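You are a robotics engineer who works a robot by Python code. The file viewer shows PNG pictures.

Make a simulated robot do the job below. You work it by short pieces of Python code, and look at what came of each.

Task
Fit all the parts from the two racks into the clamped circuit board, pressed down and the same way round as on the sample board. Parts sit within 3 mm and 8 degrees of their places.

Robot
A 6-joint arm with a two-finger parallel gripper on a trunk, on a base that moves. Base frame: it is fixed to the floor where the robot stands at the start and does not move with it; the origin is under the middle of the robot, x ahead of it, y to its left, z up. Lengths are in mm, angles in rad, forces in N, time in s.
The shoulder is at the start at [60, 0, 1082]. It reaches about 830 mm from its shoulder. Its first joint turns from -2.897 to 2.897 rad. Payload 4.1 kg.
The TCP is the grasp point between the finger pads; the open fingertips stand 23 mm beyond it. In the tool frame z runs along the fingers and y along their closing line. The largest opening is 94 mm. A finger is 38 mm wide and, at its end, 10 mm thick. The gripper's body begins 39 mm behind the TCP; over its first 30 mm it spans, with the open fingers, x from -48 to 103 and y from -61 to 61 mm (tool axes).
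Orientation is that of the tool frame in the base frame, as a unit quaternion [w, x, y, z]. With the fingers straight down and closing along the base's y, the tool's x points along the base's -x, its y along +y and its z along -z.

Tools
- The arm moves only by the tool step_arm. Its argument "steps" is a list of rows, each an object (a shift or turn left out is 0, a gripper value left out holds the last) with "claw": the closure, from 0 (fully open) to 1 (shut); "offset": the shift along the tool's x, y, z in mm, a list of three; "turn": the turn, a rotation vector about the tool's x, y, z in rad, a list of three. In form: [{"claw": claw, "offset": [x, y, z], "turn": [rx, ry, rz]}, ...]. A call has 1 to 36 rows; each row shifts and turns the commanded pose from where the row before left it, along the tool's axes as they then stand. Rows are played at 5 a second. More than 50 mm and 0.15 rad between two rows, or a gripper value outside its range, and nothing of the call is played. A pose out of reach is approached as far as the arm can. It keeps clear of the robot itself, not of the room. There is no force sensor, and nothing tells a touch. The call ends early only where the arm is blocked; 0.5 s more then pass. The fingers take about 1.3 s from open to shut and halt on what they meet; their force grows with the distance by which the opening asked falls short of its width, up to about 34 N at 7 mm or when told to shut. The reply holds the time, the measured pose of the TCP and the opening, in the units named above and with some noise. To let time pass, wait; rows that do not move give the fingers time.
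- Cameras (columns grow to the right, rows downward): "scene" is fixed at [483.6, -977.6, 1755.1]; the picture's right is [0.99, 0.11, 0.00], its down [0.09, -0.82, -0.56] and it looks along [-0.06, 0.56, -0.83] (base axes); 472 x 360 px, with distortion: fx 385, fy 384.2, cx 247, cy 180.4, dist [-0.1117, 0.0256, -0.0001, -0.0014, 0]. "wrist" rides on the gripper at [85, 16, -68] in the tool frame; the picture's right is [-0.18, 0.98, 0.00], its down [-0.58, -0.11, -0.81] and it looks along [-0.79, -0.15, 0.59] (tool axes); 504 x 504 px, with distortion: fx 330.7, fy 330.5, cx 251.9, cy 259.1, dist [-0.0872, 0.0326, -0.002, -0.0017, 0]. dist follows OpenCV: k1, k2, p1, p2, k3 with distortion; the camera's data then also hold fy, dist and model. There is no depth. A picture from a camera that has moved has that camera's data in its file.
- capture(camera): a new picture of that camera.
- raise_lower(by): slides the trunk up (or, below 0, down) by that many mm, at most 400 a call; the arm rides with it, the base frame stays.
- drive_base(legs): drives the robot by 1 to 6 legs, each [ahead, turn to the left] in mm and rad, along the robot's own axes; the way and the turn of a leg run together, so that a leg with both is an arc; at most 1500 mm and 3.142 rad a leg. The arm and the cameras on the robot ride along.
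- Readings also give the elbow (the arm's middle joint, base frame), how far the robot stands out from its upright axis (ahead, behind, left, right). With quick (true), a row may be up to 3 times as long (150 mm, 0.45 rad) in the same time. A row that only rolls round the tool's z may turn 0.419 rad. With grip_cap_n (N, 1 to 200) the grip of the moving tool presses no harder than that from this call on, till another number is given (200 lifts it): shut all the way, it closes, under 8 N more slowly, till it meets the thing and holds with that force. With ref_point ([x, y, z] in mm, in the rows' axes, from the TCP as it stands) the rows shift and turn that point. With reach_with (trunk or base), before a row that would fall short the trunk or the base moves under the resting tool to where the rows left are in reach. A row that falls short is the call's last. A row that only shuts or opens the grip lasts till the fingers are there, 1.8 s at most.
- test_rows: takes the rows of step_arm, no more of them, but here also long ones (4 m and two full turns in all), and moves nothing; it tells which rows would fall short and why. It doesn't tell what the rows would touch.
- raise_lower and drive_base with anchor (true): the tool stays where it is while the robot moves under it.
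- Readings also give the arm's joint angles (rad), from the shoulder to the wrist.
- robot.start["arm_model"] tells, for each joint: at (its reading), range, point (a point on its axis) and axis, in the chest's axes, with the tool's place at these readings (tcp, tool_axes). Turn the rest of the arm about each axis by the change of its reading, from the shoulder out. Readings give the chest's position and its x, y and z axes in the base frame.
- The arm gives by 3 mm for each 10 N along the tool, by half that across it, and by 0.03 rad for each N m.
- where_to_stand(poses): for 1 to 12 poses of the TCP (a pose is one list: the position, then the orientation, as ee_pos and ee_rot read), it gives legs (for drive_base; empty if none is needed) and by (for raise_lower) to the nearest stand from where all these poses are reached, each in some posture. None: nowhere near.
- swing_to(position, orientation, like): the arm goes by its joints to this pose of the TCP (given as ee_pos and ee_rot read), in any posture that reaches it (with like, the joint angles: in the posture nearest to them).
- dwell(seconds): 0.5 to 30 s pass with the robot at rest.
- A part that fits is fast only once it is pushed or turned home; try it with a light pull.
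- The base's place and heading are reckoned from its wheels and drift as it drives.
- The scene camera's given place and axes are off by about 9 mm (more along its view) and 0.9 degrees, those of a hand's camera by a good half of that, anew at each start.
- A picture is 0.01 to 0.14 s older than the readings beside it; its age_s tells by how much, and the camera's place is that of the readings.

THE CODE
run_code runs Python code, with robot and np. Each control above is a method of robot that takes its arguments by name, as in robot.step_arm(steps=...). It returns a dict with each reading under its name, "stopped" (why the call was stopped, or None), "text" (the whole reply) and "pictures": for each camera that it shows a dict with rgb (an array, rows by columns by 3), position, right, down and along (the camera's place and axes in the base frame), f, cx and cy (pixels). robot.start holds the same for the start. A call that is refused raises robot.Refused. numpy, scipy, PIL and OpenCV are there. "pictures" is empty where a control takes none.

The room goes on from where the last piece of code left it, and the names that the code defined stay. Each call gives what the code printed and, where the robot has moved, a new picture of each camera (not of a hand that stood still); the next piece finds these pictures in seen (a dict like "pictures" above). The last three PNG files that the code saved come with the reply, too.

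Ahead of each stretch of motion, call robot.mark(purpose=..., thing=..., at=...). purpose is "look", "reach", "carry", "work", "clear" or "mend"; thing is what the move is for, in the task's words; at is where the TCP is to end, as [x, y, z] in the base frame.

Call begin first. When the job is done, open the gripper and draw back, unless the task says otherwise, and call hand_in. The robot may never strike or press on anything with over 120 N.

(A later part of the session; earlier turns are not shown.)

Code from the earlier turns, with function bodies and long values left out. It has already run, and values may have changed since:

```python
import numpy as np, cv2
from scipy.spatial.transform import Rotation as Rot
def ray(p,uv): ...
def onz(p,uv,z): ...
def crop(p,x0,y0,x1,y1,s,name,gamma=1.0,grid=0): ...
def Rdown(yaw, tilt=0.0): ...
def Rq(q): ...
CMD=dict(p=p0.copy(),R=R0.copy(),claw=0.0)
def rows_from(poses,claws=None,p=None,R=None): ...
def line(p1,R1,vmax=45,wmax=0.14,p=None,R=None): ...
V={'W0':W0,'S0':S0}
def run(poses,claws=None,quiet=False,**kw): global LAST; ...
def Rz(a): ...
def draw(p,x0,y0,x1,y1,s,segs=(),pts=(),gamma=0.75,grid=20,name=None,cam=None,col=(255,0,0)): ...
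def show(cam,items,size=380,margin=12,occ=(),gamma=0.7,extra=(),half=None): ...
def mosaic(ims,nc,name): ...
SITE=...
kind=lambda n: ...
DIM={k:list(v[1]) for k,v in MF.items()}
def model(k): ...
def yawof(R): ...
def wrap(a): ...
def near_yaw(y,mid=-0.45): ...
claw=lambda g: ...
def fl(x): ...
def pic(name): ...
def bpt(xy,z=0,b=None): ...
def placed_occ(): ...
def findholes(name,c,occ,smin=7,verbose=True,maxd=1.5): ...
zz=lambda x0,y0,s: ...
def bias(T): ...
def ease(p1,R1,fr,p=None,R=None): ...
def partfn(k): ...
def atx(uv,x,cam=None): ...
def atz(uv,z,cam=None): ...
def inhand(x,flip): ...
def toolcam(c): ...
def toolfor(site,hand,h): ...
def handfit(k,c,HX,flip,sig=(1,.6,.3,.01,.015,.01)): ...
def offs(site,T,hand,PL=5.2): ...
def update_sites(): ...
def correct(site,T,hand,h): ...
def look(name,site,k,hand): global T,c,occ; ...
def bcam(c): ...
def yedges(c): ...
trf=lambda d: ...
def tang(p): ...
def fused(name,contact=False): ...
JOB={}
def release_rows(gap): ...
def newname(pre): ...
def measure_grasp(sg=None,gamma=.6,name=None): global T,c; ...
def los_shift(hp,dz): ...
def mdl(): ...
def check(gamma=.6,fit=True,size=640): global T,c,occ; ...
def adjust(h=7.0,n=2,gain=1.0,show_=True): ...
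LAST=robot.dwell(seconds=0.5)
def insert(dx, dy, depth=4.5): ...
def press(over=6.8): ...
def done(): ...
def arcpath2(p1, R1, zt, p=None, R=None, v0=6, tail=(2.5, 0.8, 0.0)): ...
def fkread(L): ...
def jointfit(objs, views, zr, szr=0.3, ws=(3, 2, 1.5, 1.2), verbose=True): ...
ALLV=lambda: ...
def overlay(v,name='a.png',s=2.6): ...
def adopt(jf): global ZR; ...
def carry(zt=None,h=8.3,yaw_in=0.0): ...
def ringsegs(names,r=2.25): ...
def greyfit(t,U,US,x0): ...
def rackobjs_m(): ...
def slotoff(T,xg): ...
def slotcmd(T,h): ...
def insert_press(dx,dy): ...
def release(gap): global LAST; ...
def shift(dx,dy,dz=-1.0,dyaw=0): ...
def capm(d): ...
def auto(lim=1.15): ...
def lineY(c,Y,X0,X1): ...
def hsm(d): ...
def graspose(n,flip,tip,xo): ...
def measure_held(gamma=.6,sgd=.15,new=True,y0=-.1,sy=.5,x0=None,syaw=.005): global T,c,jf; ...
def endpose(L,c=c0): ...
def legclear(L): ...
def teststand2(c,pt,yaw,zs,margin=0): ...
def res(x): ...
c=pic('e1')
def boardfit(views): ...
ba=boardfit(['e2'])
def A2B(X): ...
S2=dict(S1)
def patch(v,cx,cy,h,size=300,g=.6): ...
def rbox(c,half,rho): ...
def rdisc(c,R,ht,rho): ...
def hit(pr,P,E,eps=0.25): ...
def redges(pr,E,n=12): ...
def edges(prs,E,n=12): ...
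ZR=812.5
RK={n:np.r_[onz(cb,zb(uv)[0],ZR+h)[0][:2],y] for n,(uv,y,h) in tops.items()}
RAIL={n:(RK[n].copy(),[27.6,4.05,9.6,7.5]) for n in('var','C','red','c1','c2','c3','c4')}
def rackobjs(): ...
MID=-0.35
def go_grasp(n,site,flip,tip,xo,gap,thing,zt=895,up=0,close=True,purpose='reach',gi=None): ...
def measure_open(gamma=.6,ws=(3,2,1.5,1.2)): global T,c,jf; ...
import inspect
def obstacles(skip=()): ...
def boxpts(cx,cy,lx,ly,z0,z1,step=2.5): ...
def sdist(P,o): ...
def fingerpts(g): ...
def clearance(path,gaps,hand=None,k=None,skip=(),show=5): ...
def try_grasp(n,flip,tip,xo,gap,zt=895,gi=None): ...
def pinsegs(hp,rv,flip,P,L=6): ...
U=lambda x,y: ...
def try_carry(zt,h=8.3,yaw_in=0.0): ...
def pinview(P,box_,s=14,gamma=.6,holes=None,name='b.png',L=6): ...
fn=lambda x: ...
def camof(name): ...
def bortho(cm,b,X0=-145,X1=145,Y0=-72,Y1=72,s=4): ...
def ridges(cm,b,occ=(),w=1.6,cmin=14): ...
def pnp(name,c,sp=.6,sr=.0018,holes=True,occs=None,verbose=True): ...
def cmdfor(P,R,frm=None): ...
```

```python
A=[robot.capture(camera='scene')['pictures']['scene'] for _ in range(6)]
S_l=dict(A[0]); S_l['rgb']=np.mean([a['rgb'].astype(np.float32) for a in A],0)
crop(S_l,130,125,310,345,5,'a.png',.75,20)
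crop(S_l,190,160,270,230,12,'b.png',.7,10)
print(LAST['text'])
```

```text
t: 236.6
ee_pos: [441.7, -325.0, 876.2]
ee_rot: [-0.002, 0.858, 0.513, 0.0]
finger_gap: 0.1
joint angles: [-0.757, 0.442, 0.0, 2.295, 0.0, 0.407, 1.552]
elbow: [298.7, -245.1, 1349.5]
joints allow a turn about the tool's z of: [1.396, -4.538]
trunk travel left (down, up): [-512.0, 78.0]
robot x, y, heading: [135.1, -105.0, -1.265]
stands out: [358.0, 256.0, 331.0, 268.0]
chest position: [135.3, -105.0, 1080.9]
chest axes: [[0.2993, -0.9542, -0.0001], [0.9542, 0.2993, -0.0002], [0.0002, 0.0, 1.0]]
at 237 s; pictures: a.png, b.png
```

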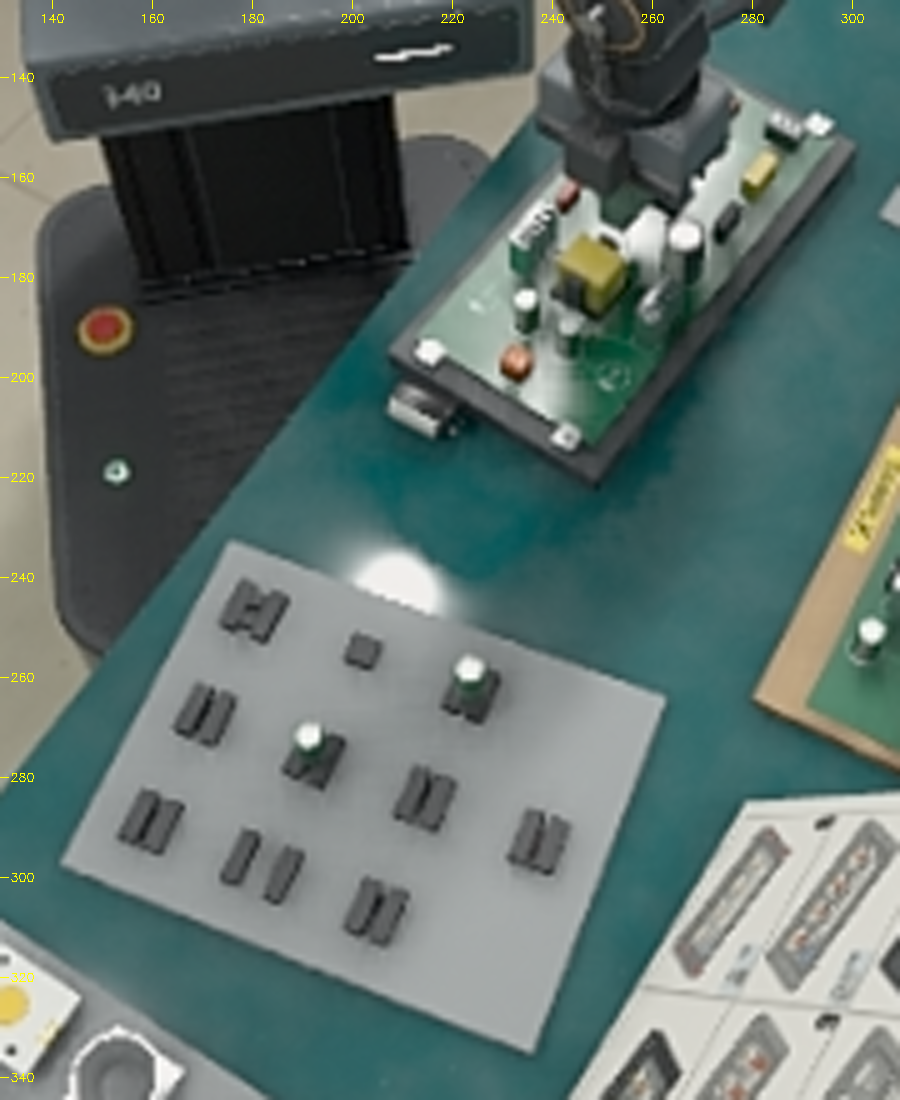

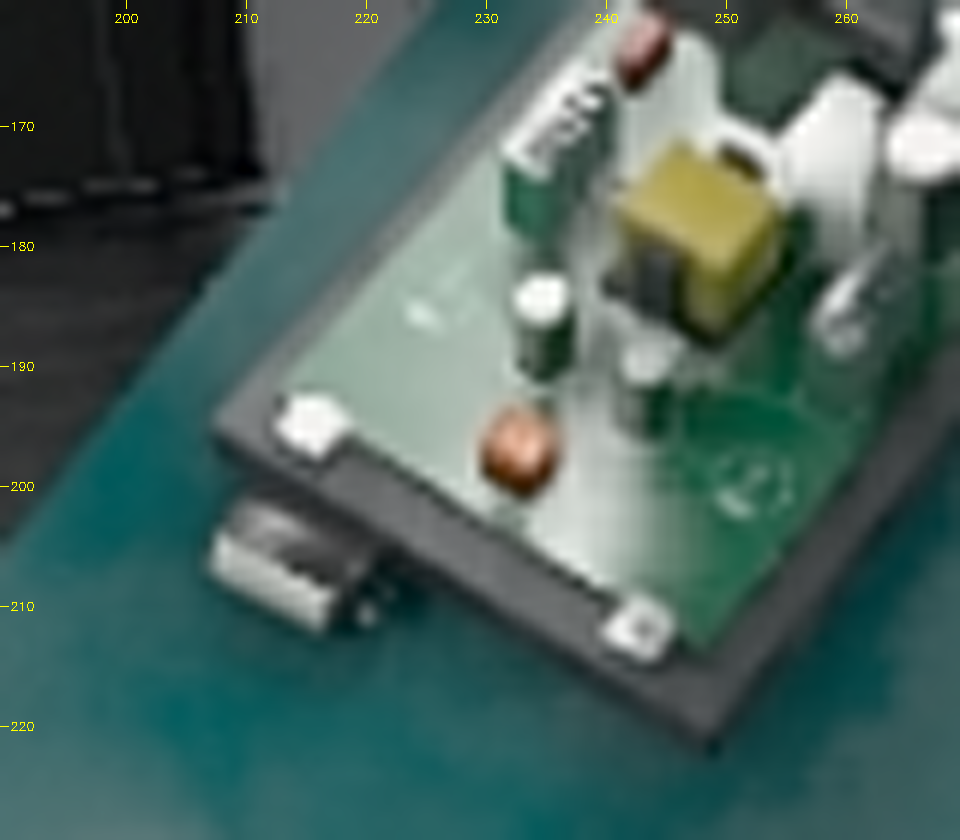

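```python
for nm,fn_ in(('p76_c2','a.png'),('p81_c4','b.png')):
    crop(V[nm],0,0,504,170,2.3,fn_,.55,20)
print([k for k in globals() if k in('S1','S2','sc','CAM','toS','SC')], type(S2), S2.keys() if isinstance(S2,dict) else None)
```

```text
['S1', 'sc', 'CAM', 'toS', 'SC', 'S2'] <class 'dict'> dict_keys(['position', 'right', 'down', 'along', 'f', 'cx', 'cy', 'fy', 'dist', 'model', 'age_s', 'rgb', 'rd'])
at 237 s; pictures: a.png, b.png
```

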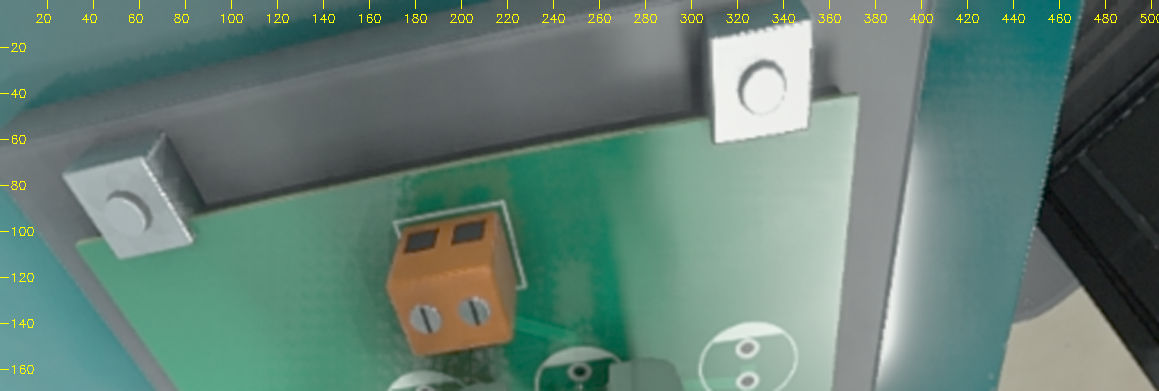

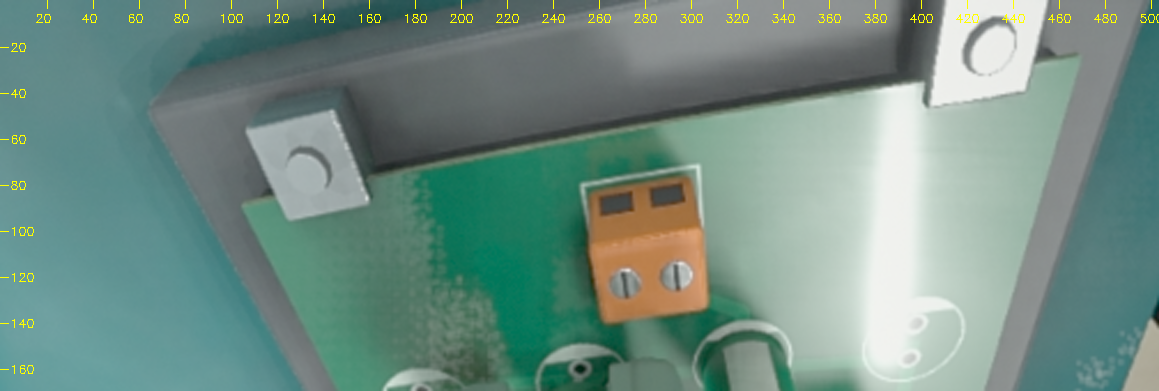

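```python
def bray(name,uv=None,xy=None):
    cm,b=camof(name); o=(cm['position']-b['board'][:3])@b['Rb']
    d=(ray(cm,np.array(uv,float))[0]@b['Rb']) if uv is not None else np.r_[xy,0]-o
    return o,d/np.linalg.norm(d)
def meet(rs):
    A=sum(np.eye(3)-np.outer(d,d) for o,d in rs); b=sum((np.eye(3)-np.outer(d,d))@o for o,d in rs); X=np.linalg.solve(A,b)
    return X,[round(float(np.linalg.norm(np.cross(X-o,d))),2) for o,d in rs]
Xc,e=meet([bray('p81_c4',(65,45.3)),bray('p2_org',xy=(137.5,68.6)),bray('p9_tr',xy=(133.3,69.4))]); print('jig top corner',Xc.round(1),e)
o,d=bray('p81_c4',(79,31.3)); t_=((Xc[:2]-o[:2])@d[:2])/(d[:2]@d[:2]); print('bottom',(o+d*t_).round(1))
o,d=bray('p76_c2',(404,0)); print((o+d*(Xc[2]-o[2])/d[2]).round(1)); o,d=bray('p76_c2',(381,160)); print((o+d*(Xc[2]-o[2])/d[2]).round(1))
for uv in((470,0),(455,85),(434,168)):
    o,d=bray('p76_c2',uv); print('table edge',(o+d*(-24-o[2])/d[2]).round(1))
print(np.round(S2['position'],1),S_l['position'], RAIL['C'])
```

```text
jig top corner [145.7  72.5  -8.6] [0.64, 0.14, 0.52]
bottom [145.1  72.3 -23.8]
[139.1 -73.2  -8.6]
[ 76.1 -73.4  -8.6]
table edge [ 130.5 -102.2  -24. ]
table edge [  99.2 -106.1  -24. ]
table edge [  53.7 -108.2  -24. ]
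[ 469.4 -982.9 1755.8] [ 483.6 -977.5 1755.1] (array([ 237.2887481 , -702.41696488,    1.31568194]), [np.float64(27.378027957742535), np.float64(3.8777837769417998), np.float64(9.712481904861042), np.float64(7.700482014747527)])
at 237 s; pictures: none, as the robot has not moved
```

```python
SCN=dict(S2); SCN['rgb']=S_l['rgb']
def bseg(a,b): return (bpt(a[:2],a[2]),bpt(b[:2],b[2]))
def jigsegs():
    c4=[(145.5,73),(145.5,-73),(-145.5,-73),(-145.5,73)]; S=[]
    for i in range(4):
        a,b=c4[i],c4[(i+1)%4]; S+=[bseg(a+(-8.6,),b+(-8.6,))]
    S+=[bseg((145.5,73,-23.8),(145.5,-73,-23.8)),bseg((145.5,73,-23.8),(-145.5,73,-23.8))]
    return S
def capsegs(Po,R,r=12.05,h=36.1):
    th=np.linspace(0,2*np.pi,25); S=[]
    for z in(0,h):
        P=[Po+R@[r*np.cos(a),r*np.sin(a),z] for a in th]; S+=list(zip(P[:-1],P[1:]))
    for s_ in(-1,1): S+=[(Po+R@[10.5,s_*6,2],Po+R@[10.5,s_*6,h-2]),(Po+R@[5*s_,0,0],Po+R@[5*s_,0,-6])]
    return S
def lying(X,Y,psi,roll):
    # origin (bottom centre) at board X,Y; axis (toward top) at heading psi in the board frame; roll: stripe direction, 0 = up, positive about the axis
    az=np.array([np.cos(psi),np.sin(psi),0]); ax=Rot.from_rotvec(az*roll).apply([0,0,1.]); R=ba['Rb']@np.c_[ax,np.cross(az,ax),az]
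    return bpt((X,Y),-23.8+12.05),R
tops=[bpt(SITE[n],h) for n,h in(('c2',26.2),('c3',26.2),('C2',36.2),('org',15.9))]+[np.r_[RK[n][:2],ZR+26.2] for n in('c1','c3')]
for uv in((208.5,203.3),(218.5,208.5)): print(((onz(SCN,np.array(uv),812.05)[0]-ba['board'][:3])@ba['Rb']).round(1))
draw(SCN,195,170,265,230,14,segs=jigsegs()+capsegs(*lying(158,-17,-np.pi/2,-1.0)),pts=tops,gamma=.7,grid=10,name='a.png');
```

```text
[165.4 -49.4 -11.8]
[162.7 -16.1 -11.8]
at 237 s; pictures: a.png
```

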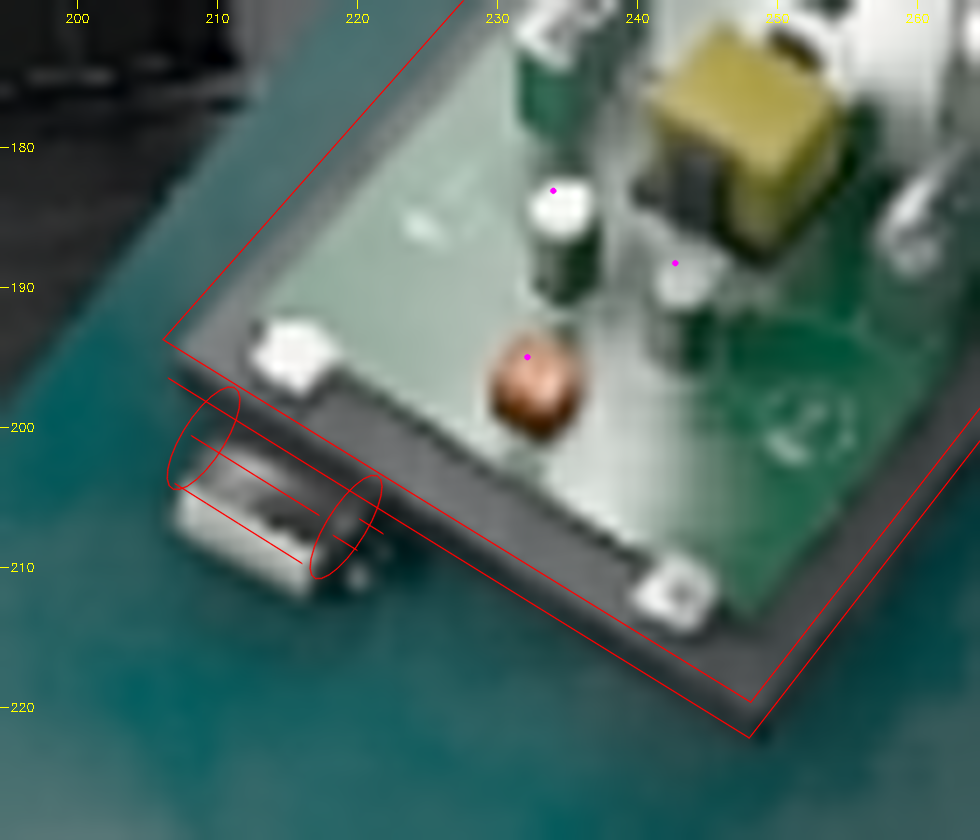

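```python
for nm in('h38_C','p39_C','p42_C','h85_C','p86_C'):
    L_=V[nm]['last']; print(nm,L_['t'],L_['finger_gap'],round(yawof(Rq(L_['ee_rot'])),2),L_['ee_pos'])
print({k:(v[0].round(2),np.round(v[1],1)) for k,v in RAIL.items()})
# refine the scene camera on known points
OBS=[(bpt(SITE['c2'],26.2),(234.4,184.1)),(bpt(SITE['c3'],26.2),(243.2,189.3)),(bpt((145.5,73),-8.6),(248.7,221.0))]
SCN['cx']=S2['cx']+.55; SCN['cy']=S2['cy']+1.25
rs=[]
for n,(x,d) in RAIL.items():
    for s_ in(-1,1):
        q=[np.r_[x[:2],ZR]+Rz(x[2])@[a*d[0]/2,s_*(d[1]/2+b_*d[2]),0] for a,b_ in((-1,0),(1,0),(1,1),(-1,1))]; rs+=list(zip(q,q[1:]+q[:1]))
draw(SCN,135,165,275,320,7,segs=jigsegs()+capsegs(*lying(158,-17,-np.pi/2,-1.0))+rs,pts=tops,gamma=.7,grid=20,name='a.png');
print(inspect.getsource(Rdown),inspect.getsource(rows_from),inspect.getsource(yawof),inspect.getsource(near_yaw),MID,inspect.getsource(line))
```

```text
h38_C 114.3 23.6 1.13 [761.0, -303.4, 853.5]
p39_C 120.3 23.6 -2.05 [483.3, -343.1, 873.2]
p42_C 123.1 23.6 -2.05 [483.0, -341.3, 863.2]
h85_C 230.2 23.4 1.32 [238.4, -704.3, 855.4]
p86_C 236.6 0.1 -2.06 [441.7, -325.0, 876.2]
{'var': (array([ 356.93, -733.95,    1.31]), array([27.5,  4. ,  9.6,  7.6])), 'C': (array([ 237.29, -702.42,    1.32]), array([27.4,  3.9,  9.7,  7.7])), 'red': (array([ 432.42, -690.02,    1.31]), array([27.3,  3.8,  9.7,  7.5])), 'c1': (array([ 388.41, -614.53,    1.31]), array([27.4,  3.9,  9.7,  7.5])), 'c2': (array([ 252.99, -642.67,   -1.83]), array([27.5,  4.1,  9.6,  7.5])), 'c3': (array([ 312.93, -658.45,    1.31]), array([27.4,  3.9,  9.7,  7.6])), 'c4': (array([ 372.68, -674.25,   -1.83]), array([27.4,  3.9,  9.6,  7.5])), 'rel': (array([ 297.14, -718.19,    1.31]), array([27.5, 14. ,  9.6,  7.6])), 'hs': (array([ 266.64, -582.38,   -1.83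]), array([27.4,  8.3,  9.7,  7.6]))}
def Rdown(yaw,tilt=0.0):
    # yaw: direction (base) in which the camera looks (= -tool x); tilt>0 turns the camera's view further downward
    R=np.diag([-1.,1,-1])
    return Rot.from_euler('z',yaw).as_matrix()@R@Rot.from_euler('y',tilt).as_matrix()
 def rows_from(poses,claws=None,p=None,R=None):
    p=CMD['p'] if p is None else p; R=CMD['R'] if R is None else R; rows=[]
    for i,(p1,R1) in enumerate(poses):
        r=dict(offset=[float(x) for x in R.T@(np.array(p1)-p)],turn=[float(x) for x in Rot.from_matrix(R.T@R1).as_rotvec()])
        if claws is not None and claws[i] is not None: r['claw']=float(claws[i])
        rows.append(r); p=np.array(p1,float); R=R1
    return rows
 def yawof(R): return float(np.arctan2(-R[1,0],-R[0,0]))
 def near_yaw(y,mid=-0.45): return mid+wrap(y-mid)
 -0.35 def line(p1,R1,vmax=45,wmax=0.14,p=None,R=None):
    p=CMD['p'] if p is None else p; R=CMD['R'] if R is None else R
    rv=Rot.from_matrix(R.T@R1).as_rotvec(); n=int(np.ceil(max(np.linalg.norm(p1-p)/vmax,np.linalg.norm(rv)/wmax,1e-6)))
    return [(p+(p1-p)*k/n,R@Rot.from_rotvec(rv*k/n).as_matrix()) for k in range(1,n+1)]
at 237 s; pictures: a.png
```

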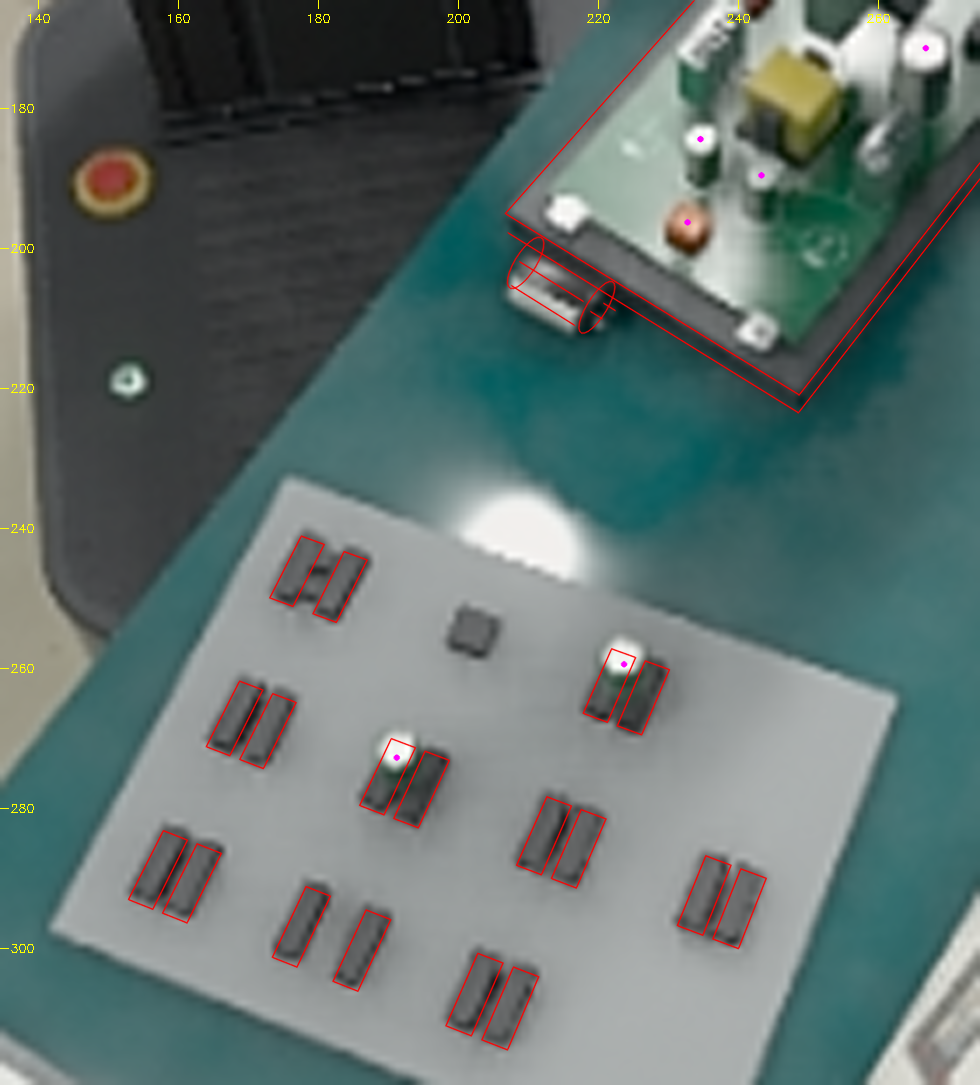

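```python
DIM['C']=list(JOB['dims']); RK['c1'][2]=1.315
try_grasp('c1',1,8,-1,25,900)
```

```text
tool yaw -1.83 opening at 4 every row is in reach
13 rows; clear [('f:Rc1', (4.8, 13)), ('f:Btr', (4.9, 0)), ('f:Bblu', (6.9, 0)), ('f:BC2', (19.5, 1.5)), ('f:Bhs1', (20.7, 0)), ('f:Bhs2', (23.9, 3.5)), ('f:Brel', (24.9, 0))]
at 237 s; pictures: scene, wrist
```

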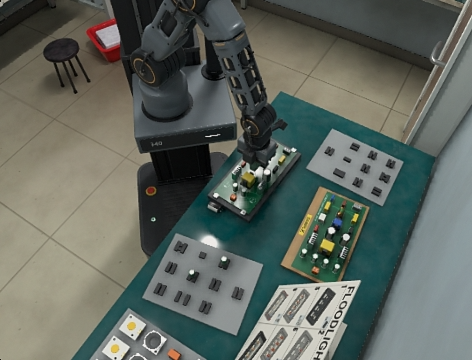

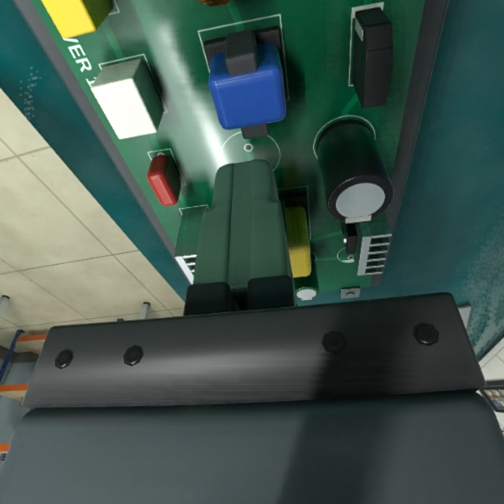

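```python
go_grasp('c1','c4',1,8,-1,25,'small green capacitor',zt=908,close=False,gi=3)
measure_open(gamma=.6)
```

```text
14 rows, opening set at 3
t 239.7 stop None pos [388.9, -613.3, 845.7] err [ 0.6 -0.8  1.7] [ 0.0022 -0.0056 -0.0016] gap 25.0 q [-0.178, 0.873, 0.0, 1.562, 0.002, 0.705, 0.735] chest [135.3, -105.0, 1080.8]
g87_c1 tool-cmd [ 0.5 -0.5  2. ] [ 2.  -4.6 -0.6]
ZR 812.7 tool-cmd [ 0.57 -0.78  1.69] read corr [ 0.1  -0.25 -0.35] ['c1', 'Rred', 'Rc1', 'Rc2', 'Rc3', 'Rc4', 'Rhs']
in tool [-1.28 -0.17 32.97] [ 0.8 -1.1  6.5] dims [ 7.8 26.1  5.8  6.5  7.7] vs rails [-0.    0.02]
at 240 s; pictures: scene, wrist, a.png
```

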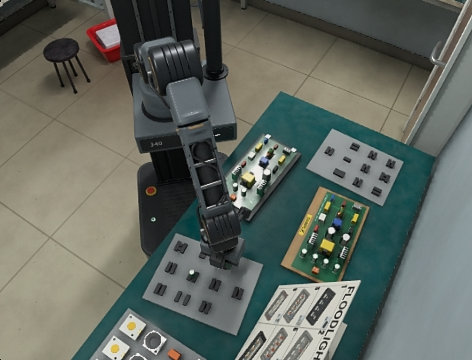

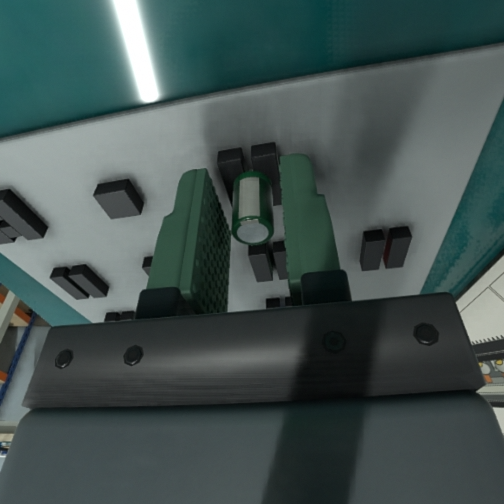

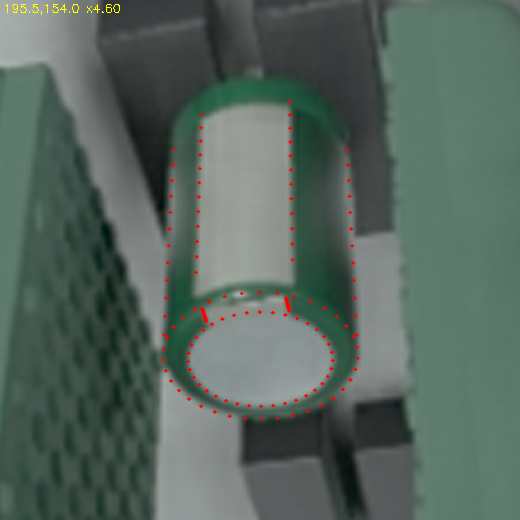

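```python
run([(CMD['p'],CMD['R'])],[1.0])
measure_held(gamma=.6,sgd=.1,syaw=.03)
PRE=np.array([0.4,-1.0,-1.0])
b=try_carry(872+33)
```

```text
t 240.5 stop None pos [389.0, -613.3, 845.6] err [ 0.7 -0.8  1.6] [ 0.0022 -0.0056 -0.0016] gap 14.3 q [-0.178, 0.873, 0.0, 1.562, 0.002, 0.705, 0.735] chest [135.2, -105.0, 1080.9]
h88_c1 tool-cmd [ 0.6 -0.5  2. ] [ 2.  -4.6 -0.7]
ZR 812.73 tool-cmd [ 0.67 -0.75  1.65] read corr [ 0.09 -0.22 -0.34] ['c3', 'Rred', 'Rc1', 'Rc2', 'Rc3', 'Rc4', 'Rhs'] gap 14.3
before closing [-1.32 -0.27 32.9 ] [ 0.7 -0.9  6.9]
held [-1.41 -0.04 32.9 ] [ 0.5 -0.8  9.2] dims [ 7.85 26.12  5.76  6.49  7.69] [0.15 0.09] 0.39
every row is in reach
28 rows; clear [('f:Bc3', (5.3, 28)), ('f:Bhs2', (7.3, 28)), ('f:Btr', (12.0, 28)), ('p:Bc3', (15.4, 24)), ('p:Bhs2', (17.2, 28)), ('f:Borg', (20.3, 28)), ('f:clamp', (21.3, 28)), ('p:Btr', (27.4, 27.5))]
at 241 s; pictures: scene, wrist, a.png
```

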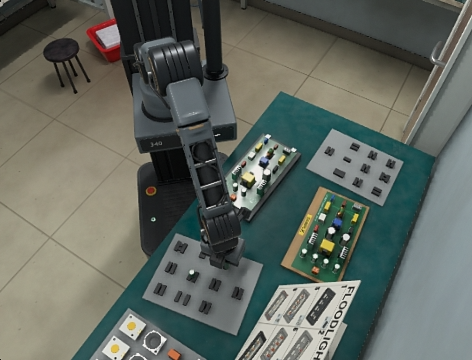

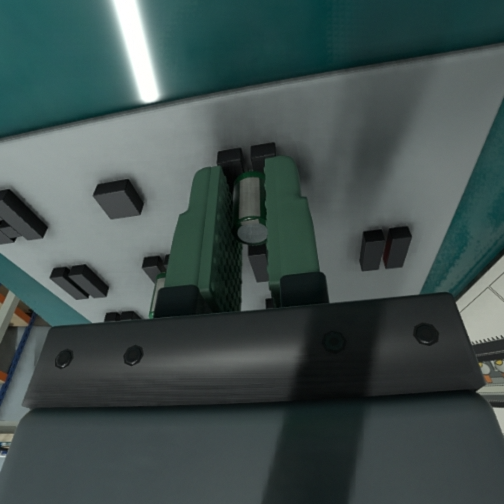

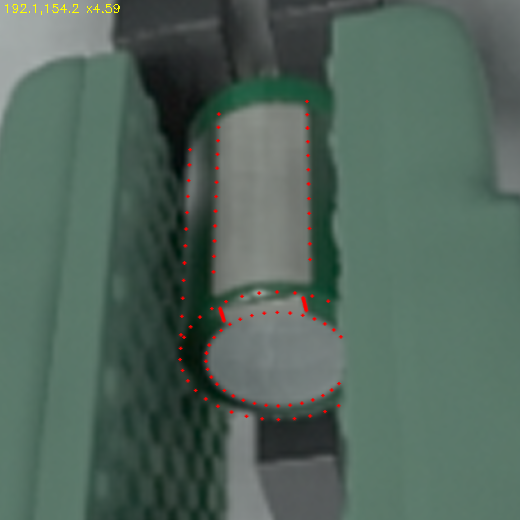

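```python
JOB['hp']=los_shift(JOB['hp'],-0.25); print(JOB['hp'])
carry(zt=872+33,yaw_in=0.008)
pinview([(3.75,0)],(220,145,285,200),s=14,name='b.png')
```

```text
[-1.19124052 -0.00121112 32.65305429]
27 rows
t 246.2 stop None pos [444.0, -424.4, 864.4] err [ 1.1 -1.6  0.3] [-0.0013  0.0008 -0.0018] gap 14.3 q [-0.538, 0.583, 0.0, 2.072, -0.012, 0.489, -1.792] chest [135.3, -105.1, 1080.9]
p89_c1 tool-cmd [ 2.  -1.5  1.3] [-2.1  0.8 -2.1]
hand fit - assumed [ 0.08  0.04 -0.  ] [ 2.  -0.6 -0.4] [0.13 0.07] 0.38
pnp holes 3 lines 72 9 [-1.02  0.6  -0.31] [0.7 0.6 0.8] median res mm 0.049 sd [0.09 0.05 0.13]
c4 origin off [0.29 0.93 8.6 ] tips off [0.32 0.91 2.6 ] rot mrad [-3.6 -4.7  0.7]
bias [ 1.03 -0.89  1.  ] [-1.4  1.4 -1.3]
at 246 s; pictures: scene, wrist, a.png, b.png
```

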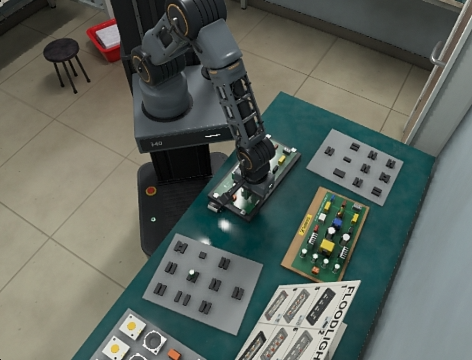

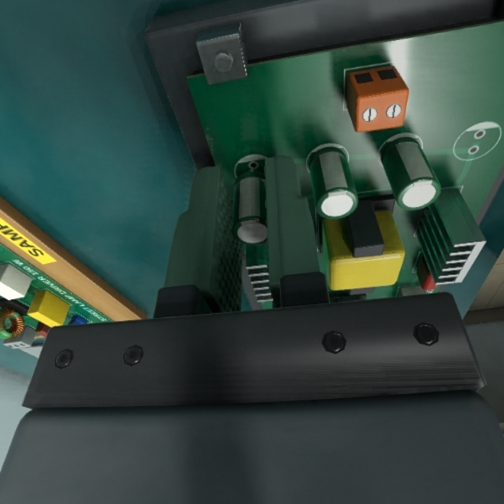

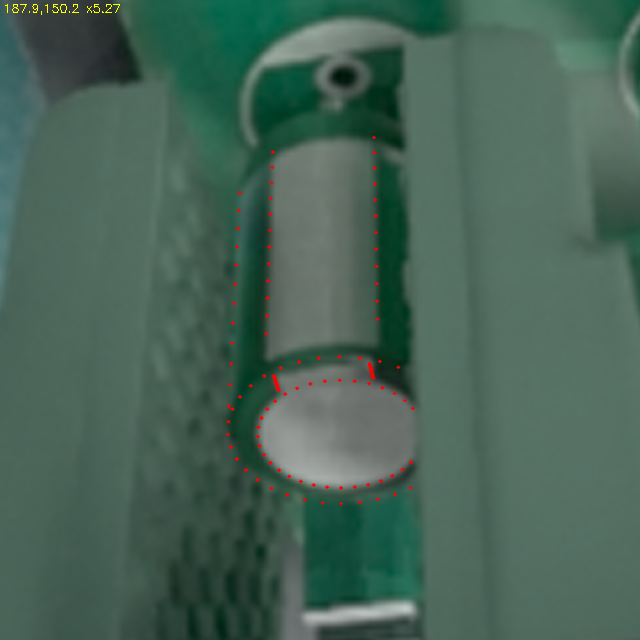

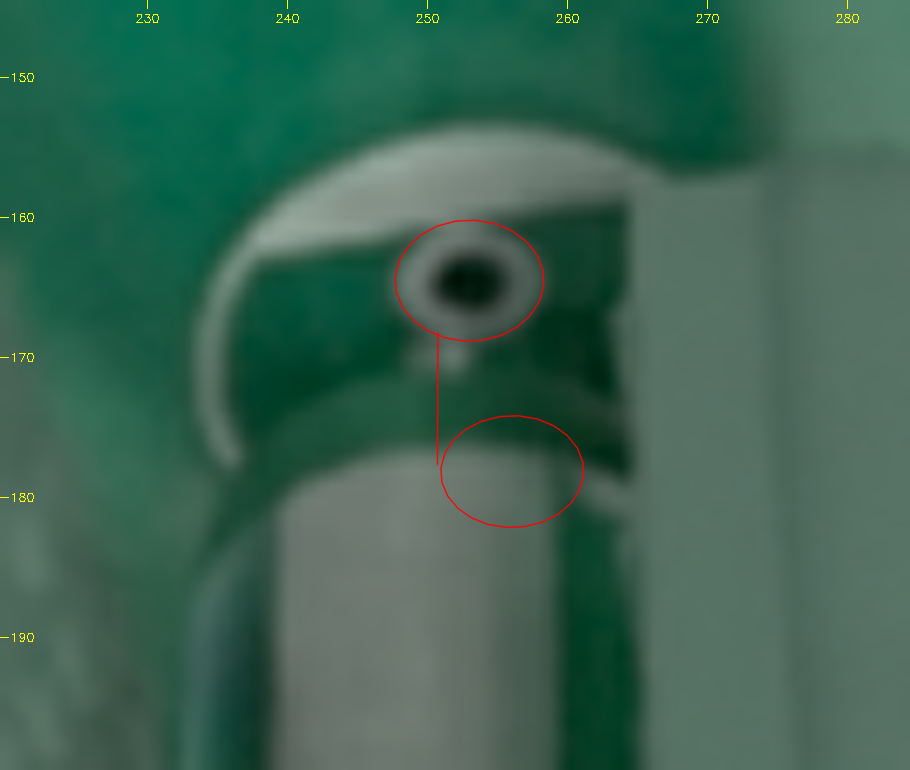

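```python
auto()
```

```text
t 247.4 stop None pos [444.3, -423.3, 859.3] err [ 1.9 -1.   2.3] [-0.002  -0.0019 -0.0035] gap 14.3 q [-0.538, 0.595, 0.0, 2.072, -0.014, 0.475, -1.791] chest [135.1, -104.7, 1080.9]
p90_c1 tool-cmd [ 2.  -1.3  3.3] [-2.3 -0.9 -3.3]
hand fit - assumed [ 0.06  0.04 -0.  ] [ 2.4 -0.5 -0.2] [0.13 0.07] 0.38
pnp holes 2 lines 65 8 [-1.29  0.48 -0.26] [0.2 1.2 0.8] median res mm 0.049 sd [0.1  0.06 0.17]
c4 origin off [0.14 0.   3.59] tips off [ 0.17 -0.01 -2.41] rot mrad [-2.3 -4.9 -0.5]
bias [ 0.74 -0.79  3.09] [-2.1  0.4 -2.5]
t 248.1 stop None pos [443.9, -423.6, 856.3] err [ 1.5 -1.3  7.8] [-0.002  -0.0019 -0.0035] gap 14.3 q [-0.538, 0.609, 0.0, 2.068, -0.012, 0.464, -1.792] chest [134.8, -105.4, 1082.1]
p91_c1 tool-cmd [ 1.2 -1.5  8.2] [-3.2 -1.9 -2.8]
hand fit - assumed [ 0.08  0.03 -0.  ] [ 2.6 -0.3 -0. ] [0.13 0.07] 0.36
pnp holes 2 lines 61 7 [-0.53  0.75 -0.41] [-0.2  0.7 -0. ] median res mm 0.048 sd [0.11 0.07 0.17]
c4 origin off [ 0.14 -0.01 -0.17] tips off [ 0.18 -0.01 -6.17] rot mrad [-0.3 -5.2 -0.9]
bias [ 0.68 -0.75  7.83] [-3.4 -1.2 -2.9]
at 248 s; pictures: scene, wrist, a.png
```

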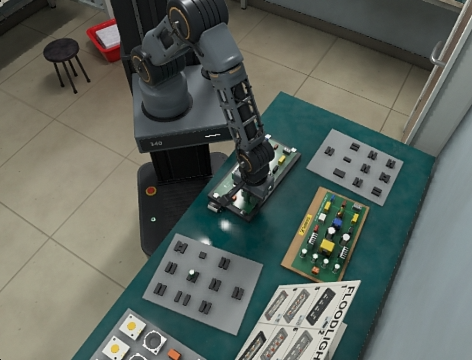

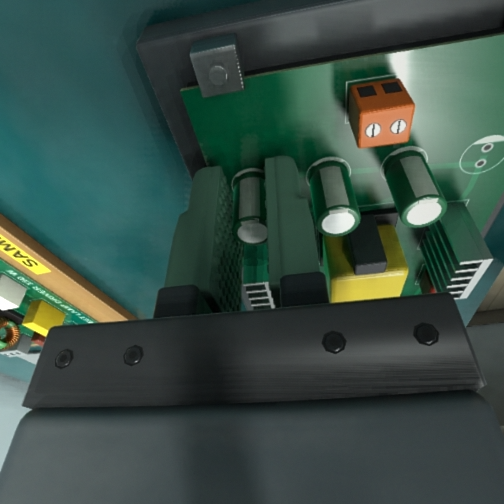

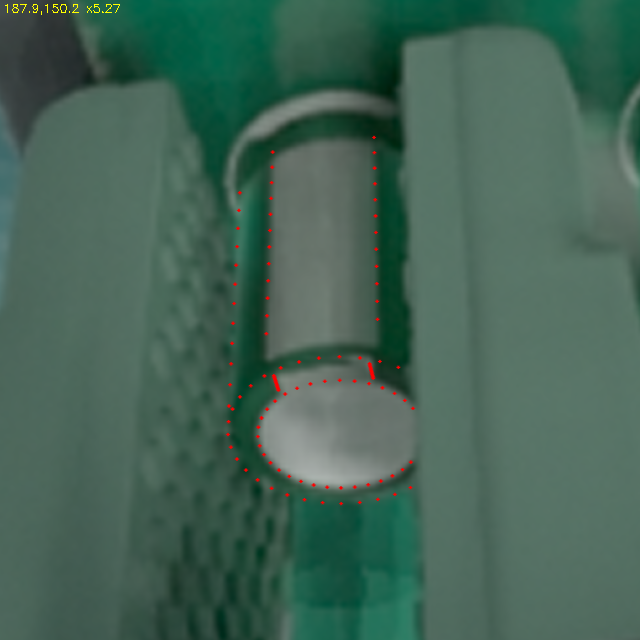

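```python
release(20)
RK['c3'][2]=1.315
try_grasp('c3',0,8,1,25,897)
```

```text
t 249.2 stop None pos [443.8, -424.8, 854.9] err [ 1.4 -2.5  0.5] [-0.002  -0.0019 -0.0035] gap 20.5 q [-0.538, 0.607, 0.0, 2.072, -0.012, 0.463, -1.792] chest [135.0, -105.4, 1082.5]
placed ['y2', 'org', 'tr', 'blu', 'y1', 'fus', 'grey', 'br', 'C2', 'hs2', 'var', 'tor', 'red', 'rel', 'hs1', 'c2', 'c3', 'c4']
tool yaw 1.31 opening at 4 every row is in reach
13 rows; clear [('f:Bc4', (1.6, 0)), ('f:Bc3', (2.6, 1)), ('f:Rc3', (4.8, 13)), ('f:Bhs2', (6.8, 0.5)), ('f:Btr', (9.2, 0)), ('f:Borg', (17.8, 0.5)), ('f:clamp', (21.8, 0))]
at 249 s; pictures: scene, wrist
```

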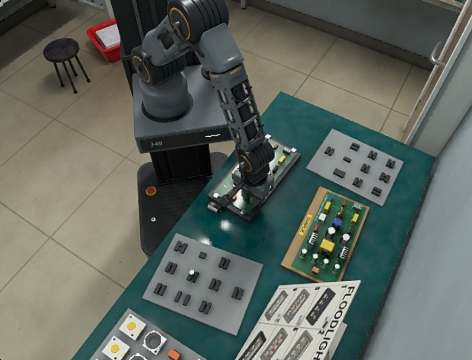

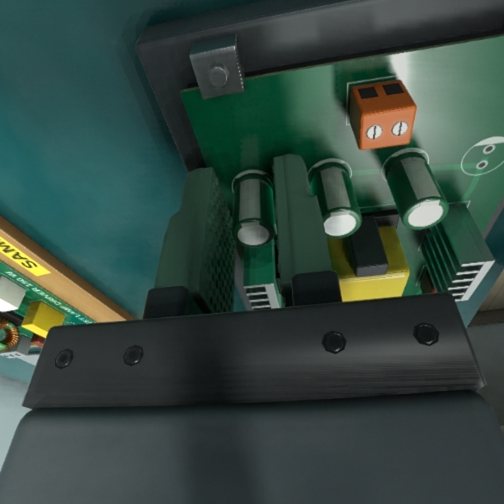

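```python
go_grasp('c3','c1',0,8,1,25,'small green capacitor',zt=897,close=False)
measure_open(gamma=.6)
```

```text
13 rows, opening set at 4
t 252.1 stop None pos [313.8, -657.8, 844.2] err [ 1.  -1.3  0.2] [-0.0018 -0.0036  0.0028] gap 25.1 q [-0.01, 0.902, 0.0, 1.504, 0.0, 0.733, -2.576] chest [134.9, -105.4, 1082.5]
g92_c3 tool-cmd [ 1.1 -1.5  0.7] [-2.9 -4.2  3.2]
ZR 812.7 tool-cmd [ 1.45 -1.25  1.16] read corr [0.39 0.21 0.41] ['c3', 'Rvar', 'RC', 'Rred', 'Rc1', 'Rc2', 'Rc3', 'Rc4', 'Rrel', 'Rhs']
in tool [ 0.92  1.19 32.48] [-1.8 -3.   5.9] dims [ 7.8 26.   5.8  6.4  7.7] vs rails [-0.08  0.02]
at 252 s; pictures: scene, wrist, a.png
```

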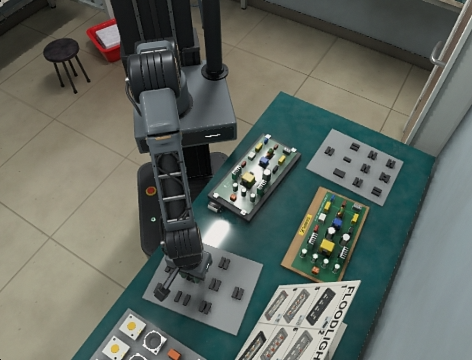

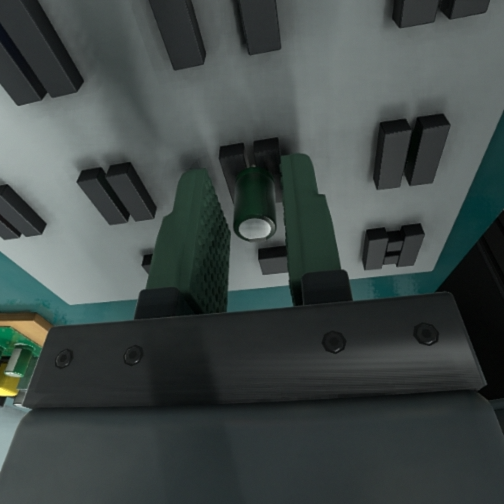

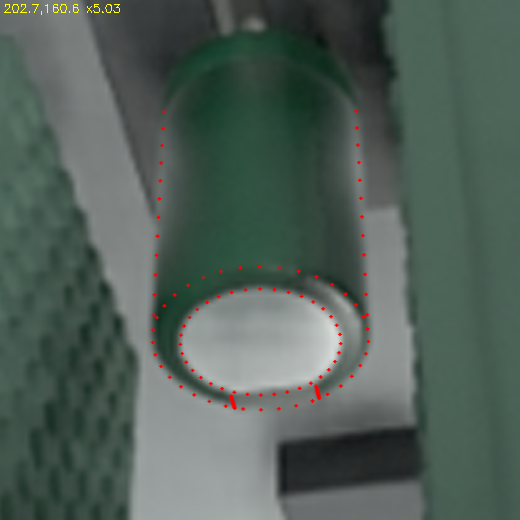

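```python
p=CMD['p']+CMD['R']@np.array([0,0.9,0])
run([(p,CMD['R']),(p,CMD['R'])],[None,1.0])
measure_held(gamma=.6,sgd=.1,syaw=.03)
PRE=np.array([0.9,-1.6,-1.3])
b=try_carry(872+32.5)
tcm=toolcam(c)
draw(tcm,220,150,285,200,14,segs=pinsegs(JOB['hp'],JOB['rv'],0,[(-3.75,0)]),gamma=.55,name='b.png',grid=10);
```

```text
t 253.0 stop None pos [313.4, -658.4, 844.1] err [ 1.5 -2.1  0.1] [-0.0034 -0.0049  0.0028] gap 14.2 q [-0.009, 0.901, 0.0, 1.504, 0.0, 0.731, -2.578] chest [134.9, -105.4, 1082.6]
h93_c3 tool-cmd [ 2.3 -1.2  0.4] [-3.  -4.9  3. ]
ZR 812.69 tool-cmd [ 1.5  -1.66  1.07] read corr [-0.81 -0.42  0.62] ['Rvar', 'RC', 'Rred', 'Rc1', 'Rc2', 'Rc3', 'Rc4', 'Rrel', 'Rhs'] gap 14.2
before closing [ 0.51  0.42 32.42] [-1.9 -3.4  6. ]
held [ 0.55 -0.11 32.41] [ 0.4 -3.1 16.9] dims [ 7.8  26.05  5.75  6.44  7.68] [0.15 0.09] 0.5
every row is in reach
32 rows; clear [('f:Bc2', (4.8, 32)), ('f:Bhs1', (6.4, 28)), ('f:Btr', (14.2, 32)), ('p:Bc2', (15.3, 27.75)), ('p:Bhs1', (17.1, 32)), ('f:Borg', (20.2, 31.25)), ('f:clamp', (22.4, 32)), ('p:Btr', (30.4, 32))]
at 253 s; pictures: scene, wrist, a.png, b.png
```

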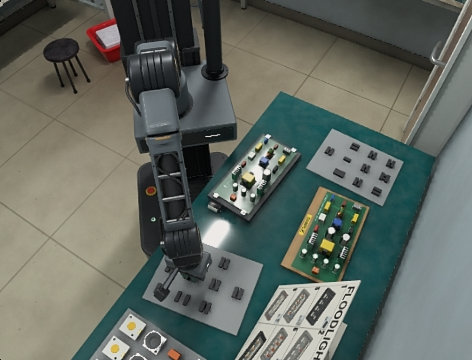

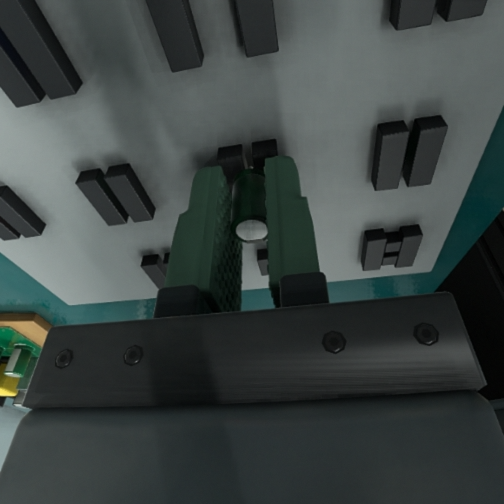

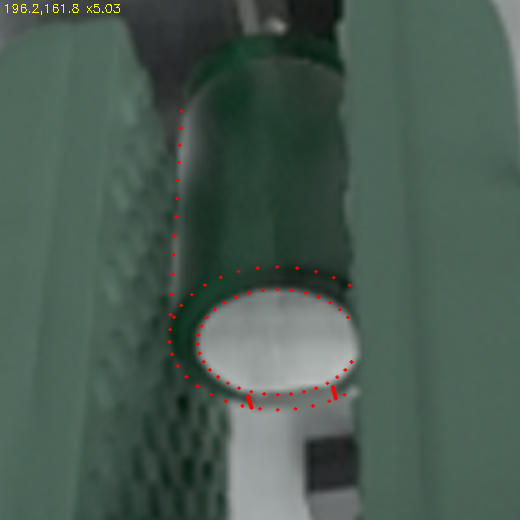

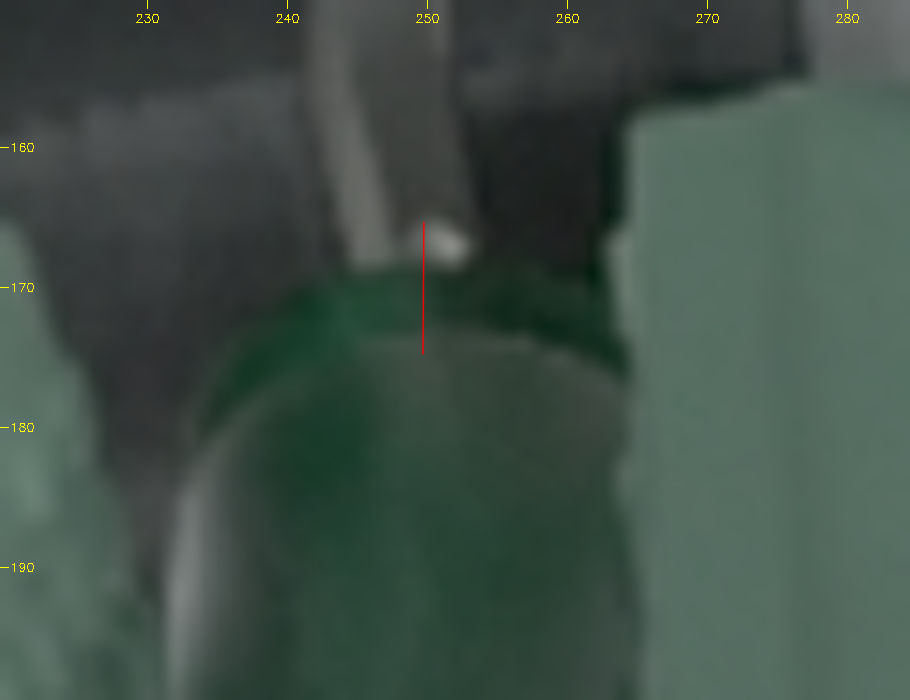

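```python
JOB['hp']=los_shift(JOB['hp'],-0.25); JOB['hp'][1]=0.0; print(JOB['hp'])
carry(zt=872+32.5,yaw_in=0.008)
pinview([(-3.75,0)],(200,130,300,200),s=10,name='b.png')
```

```text
[ 0.76156876  0.         32.16484378]
31 rows
t 259.5 stop None pos [364.6, -380.0, 864.0] err [ 2.3 -1.5  0.7] [ 0.0062 -0.0001 -0.0001] gap 14.2 q [-0.464, 0.435, 0.0, 2.388, 0.009, 0.325, 1.253] chest [135.0, -105.4, 1082.5]
p94_c3 tool-cmd [ 1.7 -1.2  1.2] [ 6.3 -0.7  0.6]
hand fit - assumed [ 0.05 -0.1   0.  ] [-0.2  1.3  1.4] [0.14 0.09] 0.57
pnp holes 0 lines 71 8 [-0.14  0.25  0.03] [-0.8 -1.6  0.6] median res mm 0.045 sd [0.11 0.04 0.15]
c1 origin off [0.48 1.29 8.54] tips off [0.46 1.27 2.54] rot mrad [-3.7  3.1  3.3]
bias [ 1.54 -0.91  1.23] [ 5.5 -2.3  1.3]
at 260 s; pictures: scene, wrist, a.png, b.png
```

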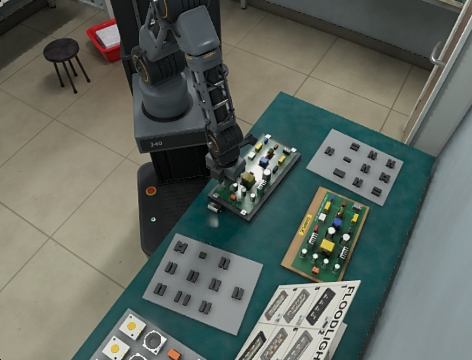

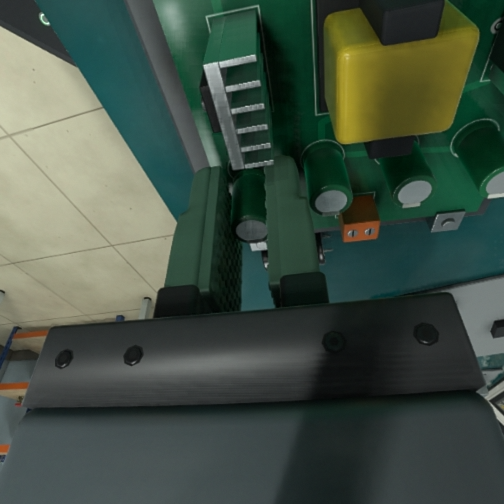

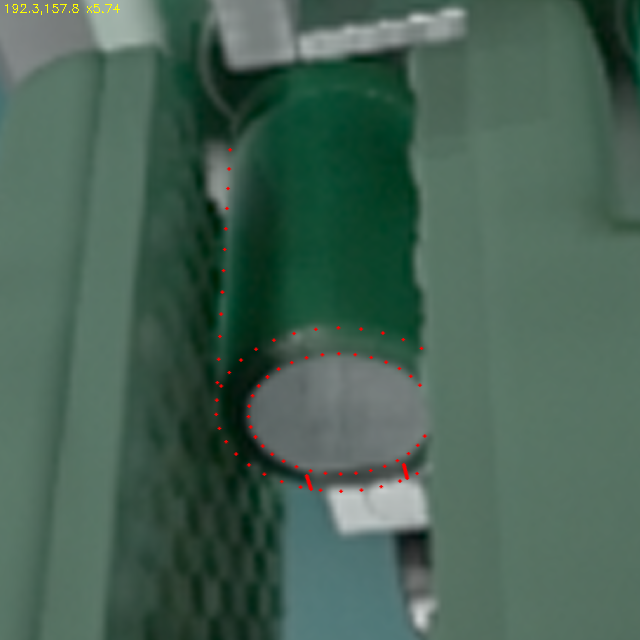

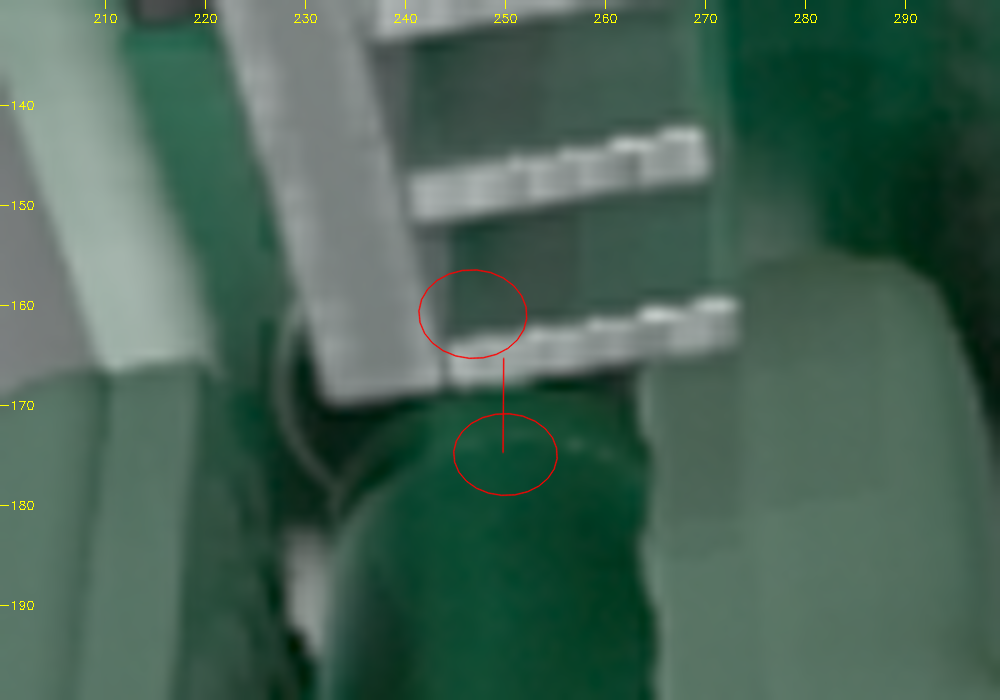

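```python
a=draw(c,170,0,504,250,3,pts=[tuple(u) for u in c['ridge']],gamma=.6,grid=0,name='b.png')
print(JOB['off'])
```

```text
(array([0.47500492, 1.29027875, 8.53731077]), array([-0.00368146,  0.00309207,  0.00326661]))
at 260 s; pictures: b.png
```

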